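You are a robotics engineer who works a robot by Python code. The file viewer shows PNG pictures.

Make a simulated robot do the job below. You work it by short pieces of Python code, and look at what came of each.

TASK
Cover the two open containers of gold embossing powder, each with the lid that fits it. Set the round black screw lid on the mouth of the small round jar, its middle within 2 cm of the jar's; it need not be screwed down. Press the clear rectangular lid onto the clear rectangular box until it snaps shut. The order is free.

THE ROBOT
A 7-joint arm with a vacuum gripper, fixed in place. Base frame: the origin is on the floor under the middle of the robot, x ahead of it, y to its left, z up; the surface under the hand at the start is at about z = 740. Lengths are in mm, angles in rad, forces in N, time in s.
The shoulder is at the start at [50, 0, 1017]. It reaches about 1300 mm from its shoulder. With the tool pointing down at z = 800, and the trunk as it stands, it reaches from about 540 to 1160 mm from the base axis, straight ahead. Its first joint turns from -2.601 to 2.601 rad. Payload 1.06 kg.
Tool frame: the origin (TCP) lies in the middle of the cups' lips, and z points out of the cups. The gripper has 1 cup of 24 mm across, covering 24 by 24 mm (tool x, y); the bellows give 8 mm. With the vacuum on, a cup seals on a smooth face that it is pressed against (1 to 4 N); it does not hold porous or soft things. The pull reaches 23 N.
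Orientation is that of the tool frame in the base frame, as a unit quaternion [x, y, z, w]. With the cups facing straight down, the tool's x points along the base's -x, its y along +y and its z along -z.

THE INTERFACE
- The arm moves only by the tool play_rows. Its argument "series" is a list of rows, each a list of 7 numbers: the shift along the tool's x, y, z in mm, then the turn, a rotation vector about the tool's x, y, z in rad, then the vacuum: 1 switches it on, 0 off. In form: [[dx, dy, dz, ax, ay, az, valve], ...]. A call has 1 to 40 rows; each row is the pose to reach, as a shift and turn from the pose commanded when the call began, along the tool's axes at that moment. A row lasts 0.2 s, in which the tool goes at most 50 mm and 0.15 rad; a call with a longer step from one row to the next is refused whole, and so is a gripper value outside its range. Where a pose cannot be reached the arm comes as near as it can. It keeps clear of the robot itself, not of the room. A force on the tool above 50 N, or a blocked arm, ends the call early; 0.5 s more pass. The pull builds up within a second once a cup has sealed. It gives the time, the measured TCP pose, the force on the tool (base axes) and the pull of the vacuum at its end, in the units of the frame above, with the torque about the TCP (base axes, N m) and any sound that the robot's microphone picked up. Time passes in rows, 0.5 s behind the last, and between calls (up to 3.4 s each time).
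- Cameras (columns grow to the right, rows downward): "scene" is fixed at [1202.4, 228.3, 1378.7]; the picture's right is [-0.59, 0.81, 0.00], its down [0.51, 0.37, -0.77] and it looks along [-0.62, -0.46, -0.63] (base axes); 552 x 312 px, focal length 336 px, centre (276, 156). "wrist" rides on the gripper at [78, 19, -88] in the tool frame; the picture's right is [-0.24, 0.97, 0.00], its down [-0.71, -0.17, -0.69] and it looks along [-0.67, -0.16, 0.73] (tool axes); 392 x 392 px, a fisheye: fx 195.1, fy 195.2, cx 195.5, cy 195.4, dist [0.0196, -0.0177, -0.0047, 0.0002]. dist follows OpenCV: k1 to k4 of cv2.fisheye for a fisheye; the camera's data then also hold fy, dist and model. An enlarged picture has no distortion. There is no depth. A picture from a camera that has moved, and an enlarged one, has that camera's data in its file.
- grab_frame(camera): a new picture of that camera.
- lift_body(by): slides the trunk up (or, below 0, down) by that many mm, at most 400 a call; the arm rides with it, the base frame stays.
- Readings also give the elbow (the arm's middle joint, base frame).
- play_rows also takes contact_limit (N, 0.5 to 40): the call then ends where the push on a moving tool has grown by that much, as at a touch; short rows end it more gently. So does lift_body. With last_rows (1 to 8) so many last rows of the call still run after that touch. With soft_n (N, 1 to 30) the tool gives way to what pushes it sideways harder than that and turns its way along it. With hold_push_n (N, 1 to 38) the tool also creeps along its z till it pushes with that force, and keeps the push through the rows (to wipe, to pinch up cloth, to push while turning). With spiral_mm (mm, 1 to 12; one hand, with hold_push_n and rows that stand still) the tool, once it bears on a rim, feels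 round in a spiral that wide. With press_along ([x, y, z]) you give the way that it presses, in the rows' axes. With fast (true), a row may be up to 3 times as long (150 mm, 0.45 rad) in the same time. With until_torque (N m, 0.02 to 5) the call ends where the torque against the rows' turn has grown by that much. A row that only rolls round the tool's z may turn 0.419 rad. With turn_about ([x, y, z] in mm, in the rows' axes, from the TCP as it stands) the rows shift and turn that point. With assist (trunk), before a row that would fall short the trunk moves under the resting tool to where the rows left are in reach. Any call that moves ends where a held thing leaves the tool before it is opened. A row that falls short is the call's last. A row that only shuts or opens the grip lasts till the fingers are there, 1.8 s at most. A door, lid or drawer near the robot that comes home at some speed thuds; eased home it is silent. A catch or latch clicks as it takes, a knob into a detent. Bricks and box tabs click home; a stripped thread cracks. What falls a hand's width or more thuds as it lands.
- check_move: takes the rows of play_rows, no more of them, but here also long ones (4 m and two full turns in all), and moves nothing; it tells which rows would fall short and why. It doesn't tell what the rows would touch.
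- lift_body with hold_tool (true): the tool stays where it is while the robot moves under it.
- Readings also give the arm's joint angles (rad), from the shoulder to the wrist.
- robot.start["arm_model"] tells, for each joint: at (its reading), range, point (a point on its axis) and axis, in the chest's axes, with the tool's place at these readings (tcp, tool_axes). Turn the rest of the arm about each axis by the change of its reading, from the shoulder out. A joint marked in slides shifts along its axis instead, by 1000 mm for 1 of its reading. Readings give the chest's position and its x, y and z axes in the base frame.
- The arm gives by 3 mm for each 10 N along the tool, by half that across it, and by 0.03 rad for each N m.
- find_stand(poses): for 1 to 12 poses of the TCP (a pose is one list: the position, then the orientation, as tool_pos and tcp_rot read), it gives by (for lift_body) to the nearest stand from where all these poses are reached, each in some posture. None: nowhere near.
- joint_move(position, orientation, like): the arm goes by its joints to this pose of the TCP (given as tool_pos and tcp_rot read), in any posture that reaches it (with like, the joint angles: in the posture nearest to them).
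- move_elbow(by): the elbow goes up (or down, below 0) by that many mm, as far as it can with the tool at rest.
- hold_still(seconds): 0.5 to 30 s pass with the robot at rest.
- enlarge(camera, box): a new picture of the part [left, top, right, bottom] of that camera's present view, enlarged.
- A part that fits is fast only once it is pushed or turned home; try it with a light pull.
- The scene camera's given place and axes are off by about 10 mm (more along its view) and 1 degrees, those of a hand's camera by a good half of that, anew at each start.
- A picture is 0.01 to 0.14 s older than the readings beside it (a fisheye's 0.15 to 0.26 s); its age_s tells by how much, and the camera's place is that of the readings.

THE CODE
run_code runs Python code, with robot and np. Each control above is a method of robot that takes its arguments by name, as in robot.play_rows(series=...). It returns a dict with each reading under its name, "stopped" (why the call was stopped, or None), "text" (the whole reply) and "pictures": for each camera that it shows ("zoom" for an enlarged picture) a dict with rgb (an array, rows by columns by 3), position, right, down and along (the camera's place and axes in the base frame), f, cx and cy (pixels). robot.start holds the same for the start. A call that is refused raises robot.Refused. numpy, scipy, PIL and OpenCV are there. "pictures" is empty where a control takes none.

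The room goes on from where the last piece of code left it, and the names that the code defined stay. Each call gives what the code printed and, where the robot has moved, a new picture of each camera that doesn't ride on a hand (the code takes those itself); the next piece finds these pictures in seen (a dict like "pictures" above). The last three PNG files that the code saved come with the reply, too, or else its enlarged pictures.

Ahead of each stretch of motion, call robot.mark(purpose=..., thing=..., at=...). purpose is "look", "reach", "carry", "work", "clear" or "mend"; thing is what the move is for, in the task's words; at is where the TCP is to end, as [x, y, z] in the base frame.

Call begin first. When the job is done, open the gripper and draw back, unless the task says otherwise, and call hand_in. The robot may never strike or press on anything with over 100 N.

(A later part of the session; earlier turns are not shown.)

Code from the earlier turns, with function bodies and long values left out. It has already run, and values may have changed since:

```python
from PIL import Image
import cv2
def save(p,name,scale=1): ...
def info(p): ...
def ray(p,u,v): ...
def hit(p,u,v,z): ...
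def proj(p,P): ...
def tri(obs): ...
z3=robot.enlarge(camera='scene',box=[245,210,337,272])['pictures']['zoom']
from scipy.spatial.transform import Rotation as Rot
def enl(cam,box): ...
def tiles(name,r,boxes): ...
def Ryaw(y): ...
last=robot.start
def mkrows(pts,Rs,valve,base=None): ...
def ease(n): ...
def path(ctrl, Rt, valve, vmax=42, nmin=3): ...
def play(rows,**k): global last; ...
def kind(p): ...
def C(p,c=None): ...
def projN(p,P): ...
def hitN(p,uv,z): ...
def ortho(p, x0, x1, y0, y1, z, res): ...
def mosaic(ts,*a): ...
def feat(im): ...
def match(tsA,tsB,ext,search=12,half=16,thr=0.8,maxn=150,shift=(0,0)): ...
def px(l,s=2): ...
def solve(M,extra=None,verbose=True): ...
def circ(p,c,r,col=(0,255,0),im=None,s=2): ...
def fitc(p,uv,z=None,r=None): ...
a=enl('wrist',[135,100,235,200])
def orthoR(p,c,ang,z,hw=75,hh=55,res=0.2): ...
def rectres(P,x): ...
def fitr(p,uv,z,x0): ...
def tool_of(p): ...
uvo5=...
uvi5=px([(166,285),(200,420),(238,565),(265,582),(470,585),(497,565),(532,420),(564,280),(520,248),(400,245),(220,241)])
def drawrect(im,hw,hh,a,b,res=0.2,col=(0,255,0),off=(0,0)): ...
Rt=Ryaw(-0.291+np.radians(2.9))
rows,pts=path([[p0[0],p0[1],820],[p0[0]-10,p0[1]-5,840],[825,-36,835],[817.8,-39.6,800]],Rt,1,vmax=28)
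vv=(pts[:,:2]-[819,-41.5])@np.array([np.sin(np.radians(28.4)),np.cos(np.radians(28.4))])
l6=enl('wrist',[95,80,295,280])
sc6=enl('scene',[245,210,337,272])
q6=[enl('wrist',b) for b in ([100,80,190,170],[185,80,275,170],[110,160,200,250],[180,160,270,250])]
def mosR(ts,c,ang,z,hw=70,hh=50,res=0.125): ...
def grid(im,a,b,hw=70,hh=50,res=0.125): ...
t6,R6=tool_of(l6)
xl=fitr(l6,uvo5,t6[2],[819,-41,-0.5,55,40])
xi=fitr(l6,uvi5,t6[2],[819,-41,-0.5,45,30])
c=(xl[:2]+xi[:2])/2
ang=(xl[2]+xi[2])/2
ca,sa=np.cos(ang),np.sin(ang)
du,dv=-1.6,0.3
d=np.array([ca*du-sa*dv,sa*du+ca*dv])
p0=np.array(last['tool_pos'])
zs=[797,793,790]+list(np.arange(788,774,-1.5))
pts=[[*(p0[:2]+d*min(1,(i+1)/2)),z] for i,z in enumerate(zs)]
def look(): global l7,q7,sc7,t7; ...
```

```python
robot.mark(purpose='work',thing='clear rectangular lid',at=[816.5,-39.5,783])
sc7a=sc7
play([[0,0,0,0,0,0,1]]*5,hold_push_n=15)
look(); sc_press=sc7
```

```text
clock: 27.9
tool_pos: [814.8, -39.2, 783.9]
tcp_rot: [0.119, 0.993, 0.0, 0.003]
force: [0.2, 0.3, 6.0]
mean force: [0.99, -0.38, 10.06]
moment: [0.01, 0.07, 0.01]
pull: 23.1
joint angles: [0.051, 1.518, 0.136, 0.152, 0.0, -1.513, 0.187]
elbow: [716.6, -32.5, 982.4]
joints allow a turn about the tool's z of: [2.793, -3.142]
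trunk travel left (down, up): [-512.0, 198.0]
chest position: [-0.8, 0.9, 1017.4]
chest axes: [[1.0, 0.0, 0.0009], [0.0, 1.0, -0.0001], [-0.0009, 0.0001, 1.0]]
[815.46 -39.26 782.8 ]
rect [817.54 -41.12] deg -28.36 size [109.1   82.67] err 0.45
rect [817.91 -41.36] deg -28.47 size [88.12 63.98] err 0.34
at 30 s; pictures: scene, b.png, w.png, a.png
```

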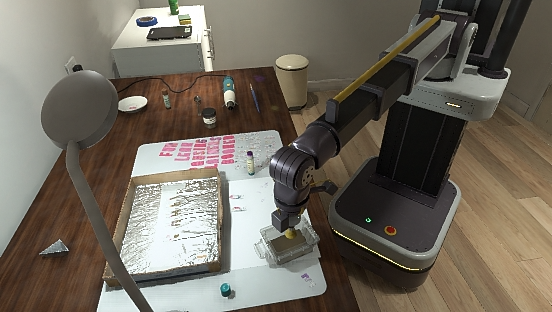

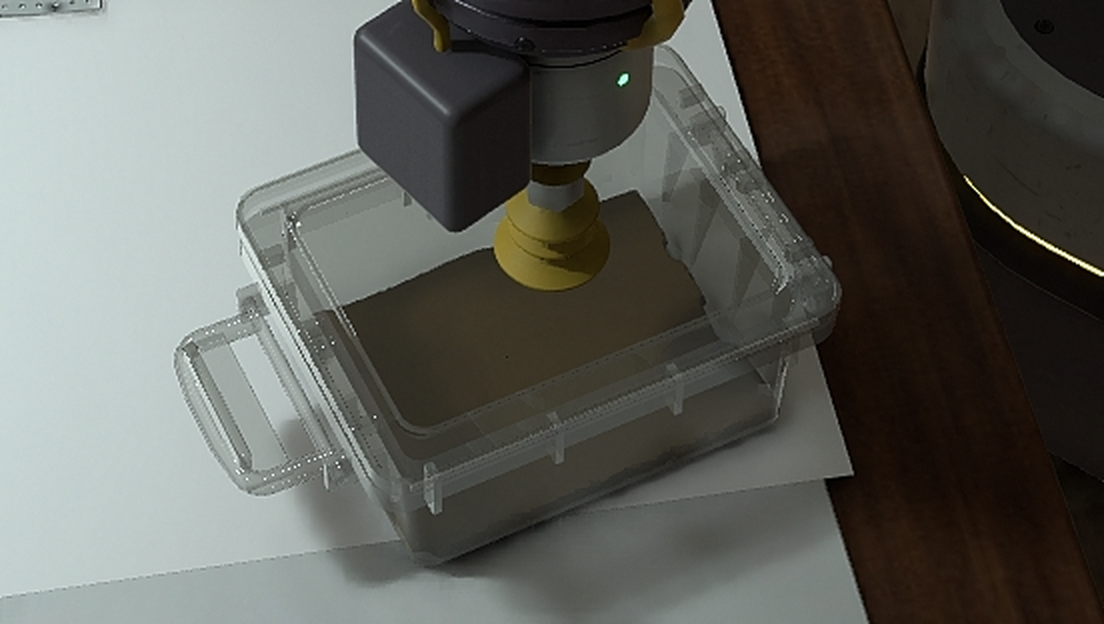

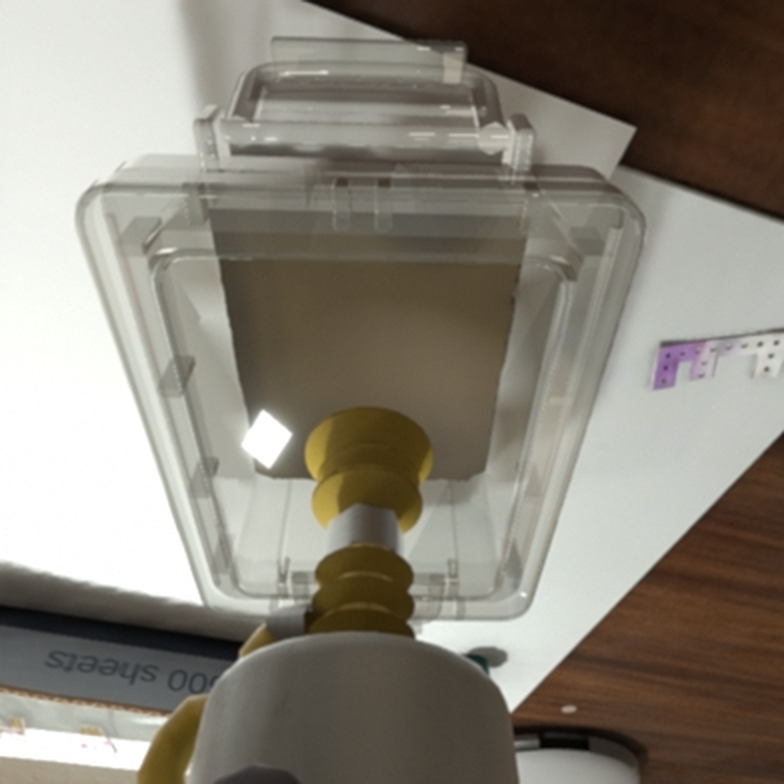

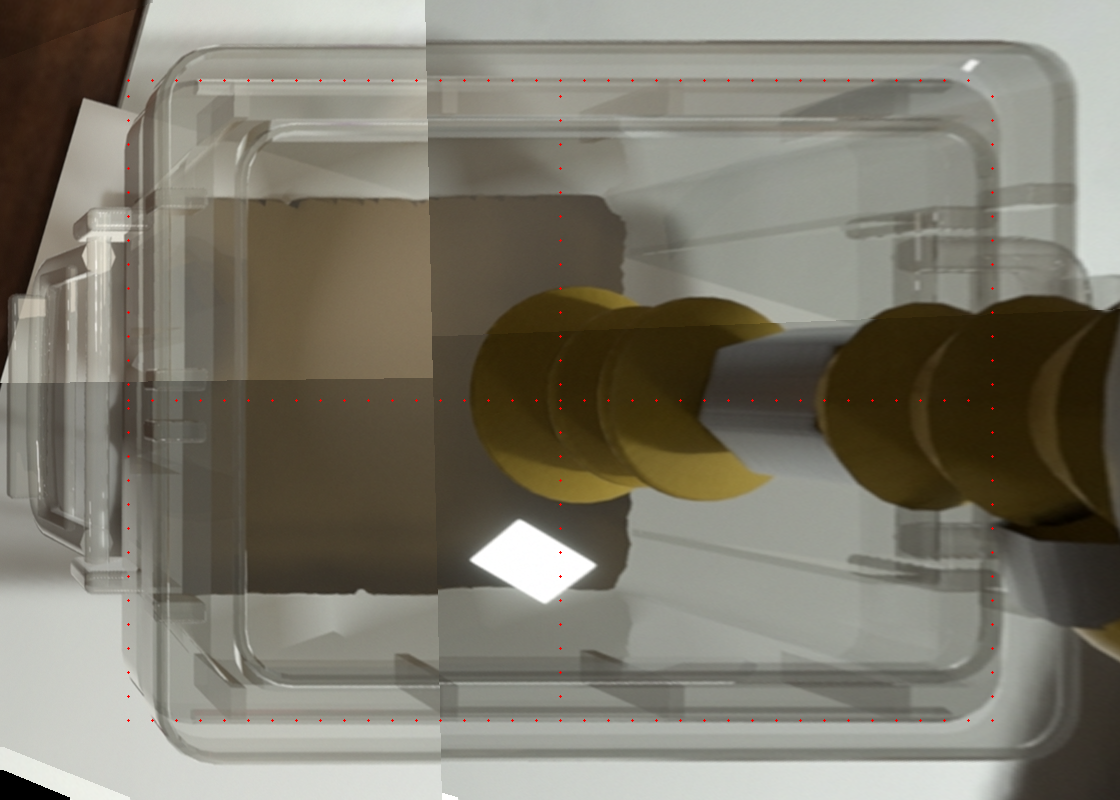

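```python
robot.mark(purpose='work',thing='clear rectangular lid',at=[815.5,-39.3,790])
play([[0,0,-z,0,0,0,1] for z in (2,4.5,7,8.5,8.5,8.5)])
look(); sc_pull=sc7
def shift(a,b,box):
    x0,y0,x1,y1=box; A=cv2.cvtColor(a['rgb'],cv2.COLOR_RGB2GRAY); B=cv2.cvtColor(b['rgb'],cv2.COLOR_RGB2GRAY)
    m=cv2.matchTemplate(B[y0-15:y1+15,x0-15:x1+15],A[y0:y1,x0:x1],cv2.TM_CCOEFF_NORMED); _,v,_,l=cv2.minMaxLoc(m); return l[0]-15,l[1]-15,round(v,2)
print('box handle',shift(sc_press,sc_pull,(85,160,125,225)),'lid corner',shift(sc_press,sc_pull,(115,80,160,110)),'box rib',shift(sc_press,sc_pull,(205,228,230,260)))
```

```text
clock: 31.1
tool_pos: [816.2, -39.7, 787.1]
tcp_rot: [0.119, 0.993, 0.001, 0.002]
force: [1.1, -0.5, -0.7]
mean force: [0.18, 0.15, -0.86]
moment: [0.02, 0.02, 0.02]
pull: 22.7
joint angles: [0.052, 1.524, 0.136, 0.152, 0.002, -1.518, 0.187]
elbow: [716.1, -32.8, 986.5]
joints allow a turn about the tool's z of: [2.793, -3.142]
trunk travel left (down, up): [-512.0, 198.0]
chest position: [-0.0, -0.5, 1016.7]
chest axes: [[1.0, 0.0, 0.0], [0.0, 1.0, 0.0], [0.0, 0.0, 1.0]]
[816.03 -40.43 786.5 ]
rect [818.12 -42.26] deg -28.34 size [109.09  82.67] err 0.49
rect [818.49 -42.51] deg -28.45 size [88.12 63.98] err 0.35
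box handle (-2, -7, 0.83) lid corner (-2, -8, 0.95) box rib (-2, -8, 0.95)
at 31 s; pictures: scene, b.png, w.png, a.png
```

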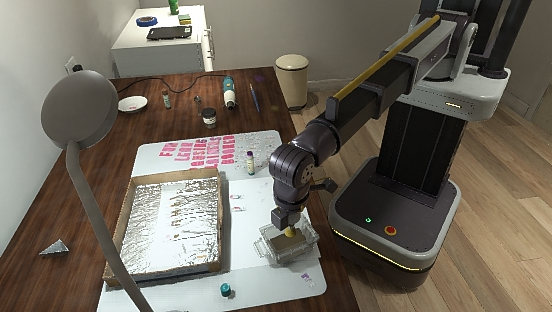

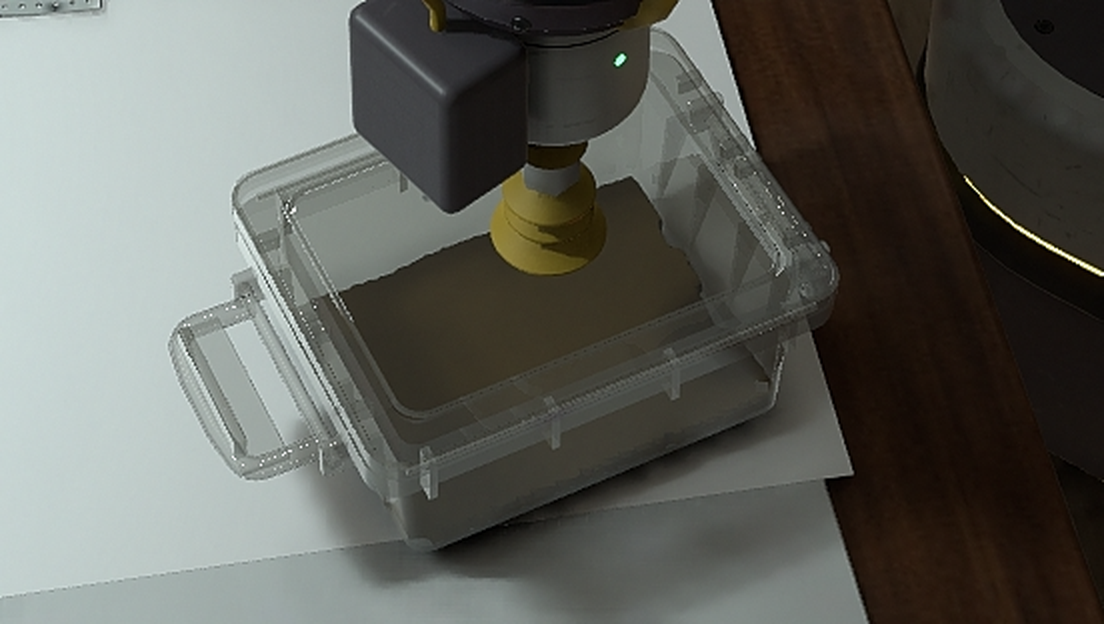

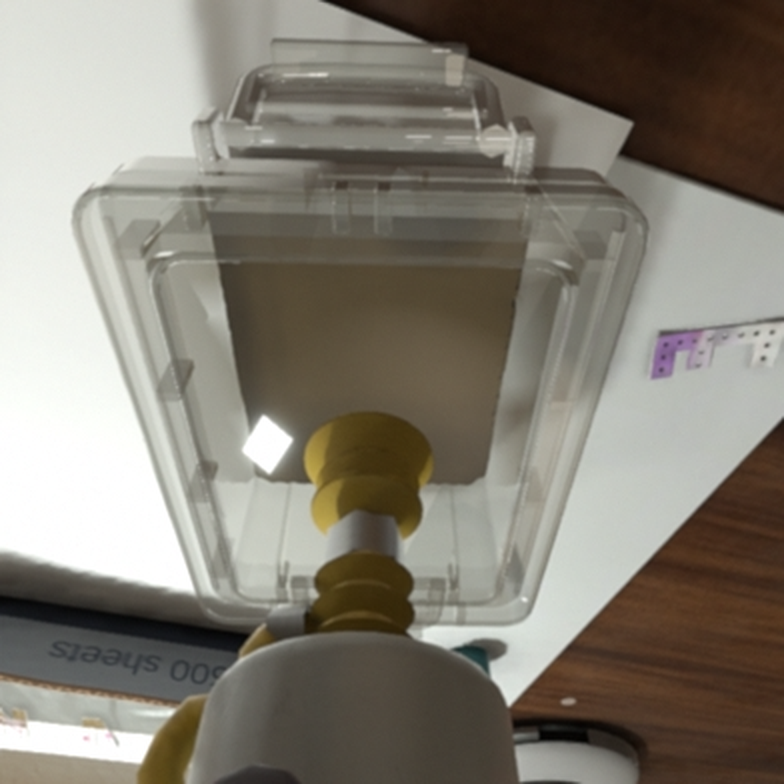

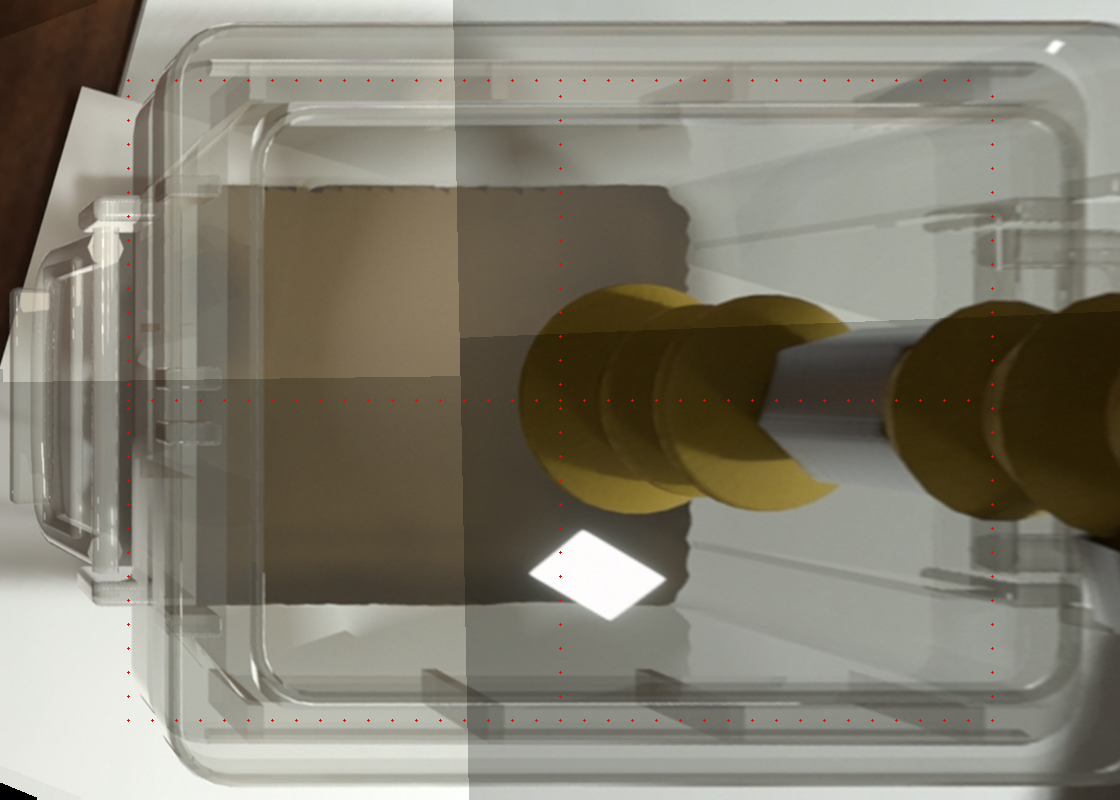

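```python
robot.mark(purpose='work',thing='clear rectangular box',at=[816,-39.7,782])
play([[0,0,z,0,0,0,1] for z in (1.5,3,4.2,5,5,5)])
sc8=enl('scene',[245,210,337,272]); save(sc8,'b.png',2)
print('box handle',shift(sc_press,sc8,(85,160,125,225)),'lid corner',shift(sc_press,sc8,(115,80,160,110)),'box rib',shift(sc_press,sc8,(205,228,230,260)))
```

```text
clock: 32.4
tool_pos: [816.7, -39.6, 782.1]
tcp_rot: [0.119, 0.993, 0.001, 0.002]
force: [0.9, -0.2, 1.7]
mean force: [0.06, 0.54, 2.24]
moment: [0.01, 0.01, 0.02]
pull: 23.1
joint angles: [0.051, 1.517, 0.136, 0.152, 0.002, -1.513, 0.187]
elbow: [715.4, -34.8, 979.5]
joints allow a turn about the tool's z of: [2.793, -3.142]
trunk travel left (down, up): [-512.0, 198.0]
chest position: [-0.1, -0.4, 1016.8]
chest axes: [[1.0, 0.0, 0.0001], [0.0, 1.0, -0.0001], [-0.0001, 0.0001, 1.0]]
box handle (-1, 0, 0.8) lid corner (-2, 0, 0.92) box rib (-2, 0, 0.87)
at 32 s; pictures: scene, b.png
```

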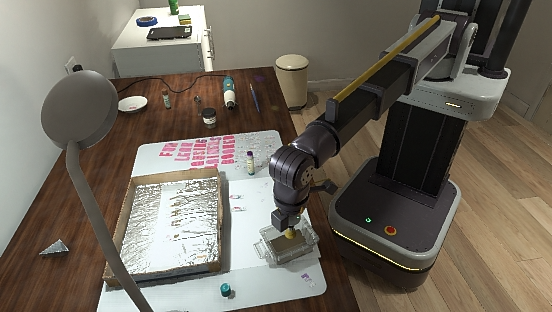

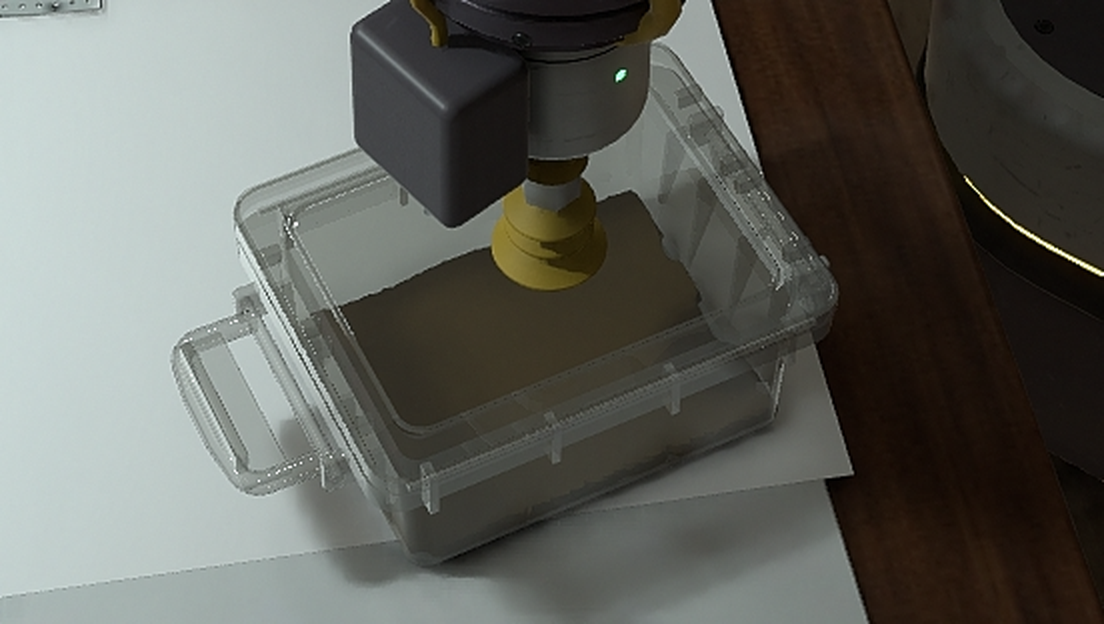

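```python
robot.mark(purpose='clear',thing='clear rectangular lid',at=[760,-40,920])
play([[0,0,0,0,0,0,0]]*2)
assert last['pull']<1
p0=np.array(last['tool_pos'])
rows,pts=path([[p0[0],p0[1],840],[p0[0],p0[1],880],[760,-40,920]],Rot.from_quat(last['tcp_rot']),0,vmax=36); play(rows)
sc9=enl('scene',[245,210,337,272]); save(sc9,'b.png',2)
sc10=enl('scene',[160,85,252,137]); save(sc10,'a.png',2)
save(robot.grab_frame(camera='wrist')['pictures']['wrist'],'w.png',2)
print('box handle',shift(z3,sc9,(85,160,125,225)),'lid corner',shift(sc8,sc9,(115,80,160,110)))
```

```text
clock: 33.4
tool_pos: [816.7, -39.5, 782.3]
tcp_rot: [0.119, 0.993, 0.001, 0.002]
force: [0.9, -0.5, 3.3]
mean force: [0.37, 0.09, 3.08]
moment: [-0.02, 0.02, -0.01]
pull: 0.1
joint angles: [0.051, 1.517, 0.136, 0.152, 0.0, -1.513, 0.187]
elbow: [715.4, -34.8, 979.5]
joints allow a turn about the tool's z of: [2.793, -3.142]
trunk travel left (down, up): [-512.0, 198.0]
chest position: [-0.2, -0.5, 1016.7]
chest axes: [[1.0, 0.0, 0.0002], [0.0, 1.0, 0.0], [-0.0002, 0.0, 1.0]]
clock: 35.3
tool_pos: [758.5, -40.6, 922.0]
tcp_rot: [0.119, 0.993, 0.001, 0.002]
force: [-0.7, -0.2, -0.3]
moment: [0.02, -0.01, 0.03]
pull: 0.0
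joint angles: [0.058, 1.709, 0.11, 0.126, 0.002, -1.703, 0.182]
elbow: [659.7, -35.4, 1100.2]
joints allow a turn about the tool's z of: [2.793, -3.142]
trunk travel left (down, up): [-512.0, 198.0]
chest position: [-0.0, -0.5, 1016.7]
chest axes: [[1.0, 0.0, 0.0], [0.0, 1.0, 0.0], [0.0, 0.0, 1.0]]
box handle (3, -2, 0.83) lid corner (1, 0, 0.95)
at 35 s; pictures: scene, b.png, a.png, w.png
```

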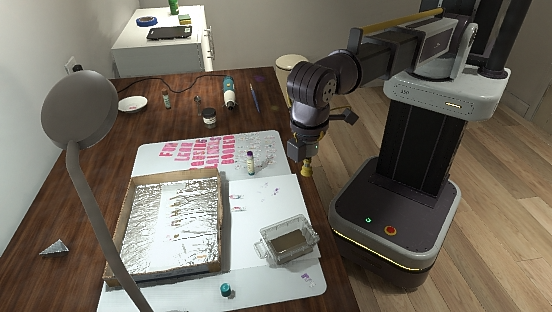

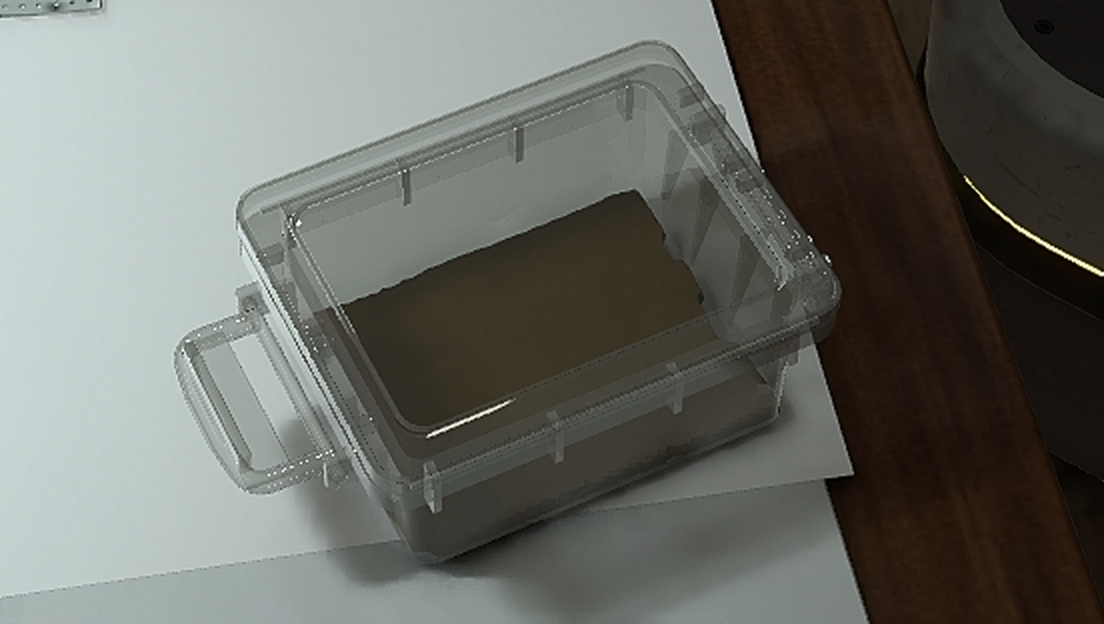

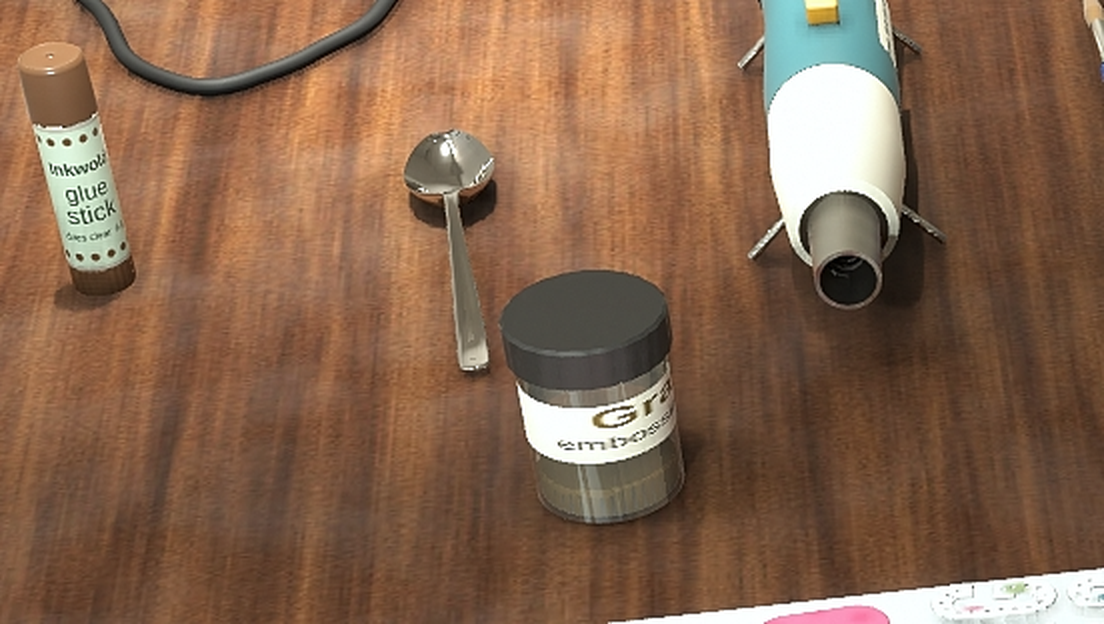

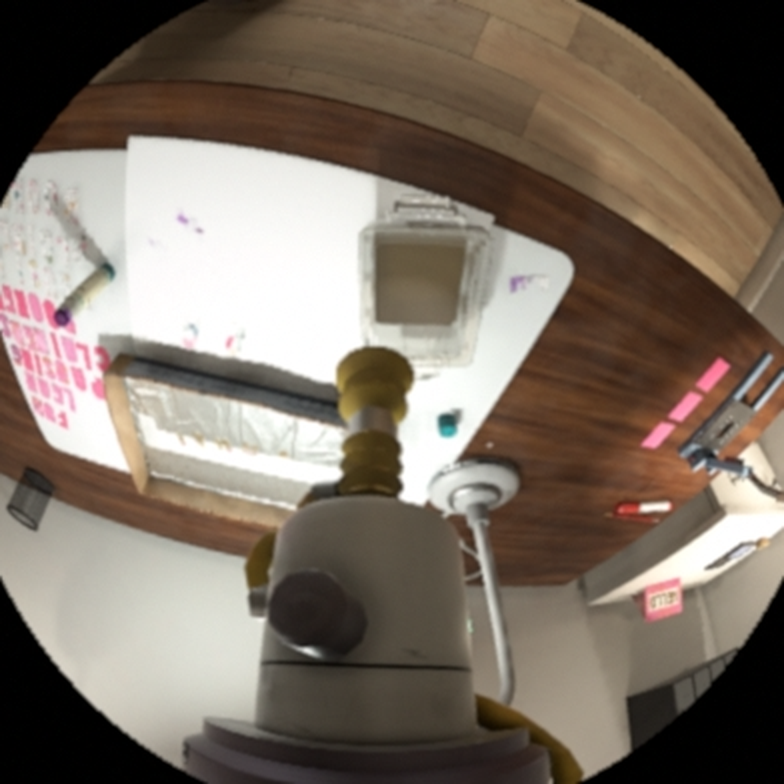

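```python
ul=px([(238,415),(258,335),(310,280),(375,250),(440,242),(510,254),(575,294),(620,355),(635,430),(615,505),(560,560),(480,592),(380,589),(300,545),(255,485)])
Lf=fitc(a,ul,r=22.95); Jf=fitc(a,px([(310,175),(345,125),(395,97),(445,90),(500,102),(550,140),(578,190)]),z=741)
print(Lf,Jf,np.linalg.norm(Lf[0][:2]-Jf[0][:2]))
print(hit(C(sc10),*px([(583,312)])[0],Lf[0][2]))
```

```text
(array([ 557.1 , -548.84,  798.18]), np.float64(0.2808187610221182)) (array([ 557.12, -549.45,   20.94]), np.float64(0.0691062127597526)) 0.6093993708398641
[ 560.8  -545.51  798.18]
at 35 s; pictures: none, as the robot has not moved
```

Request:
hand_in()

```text
Handed in.
```

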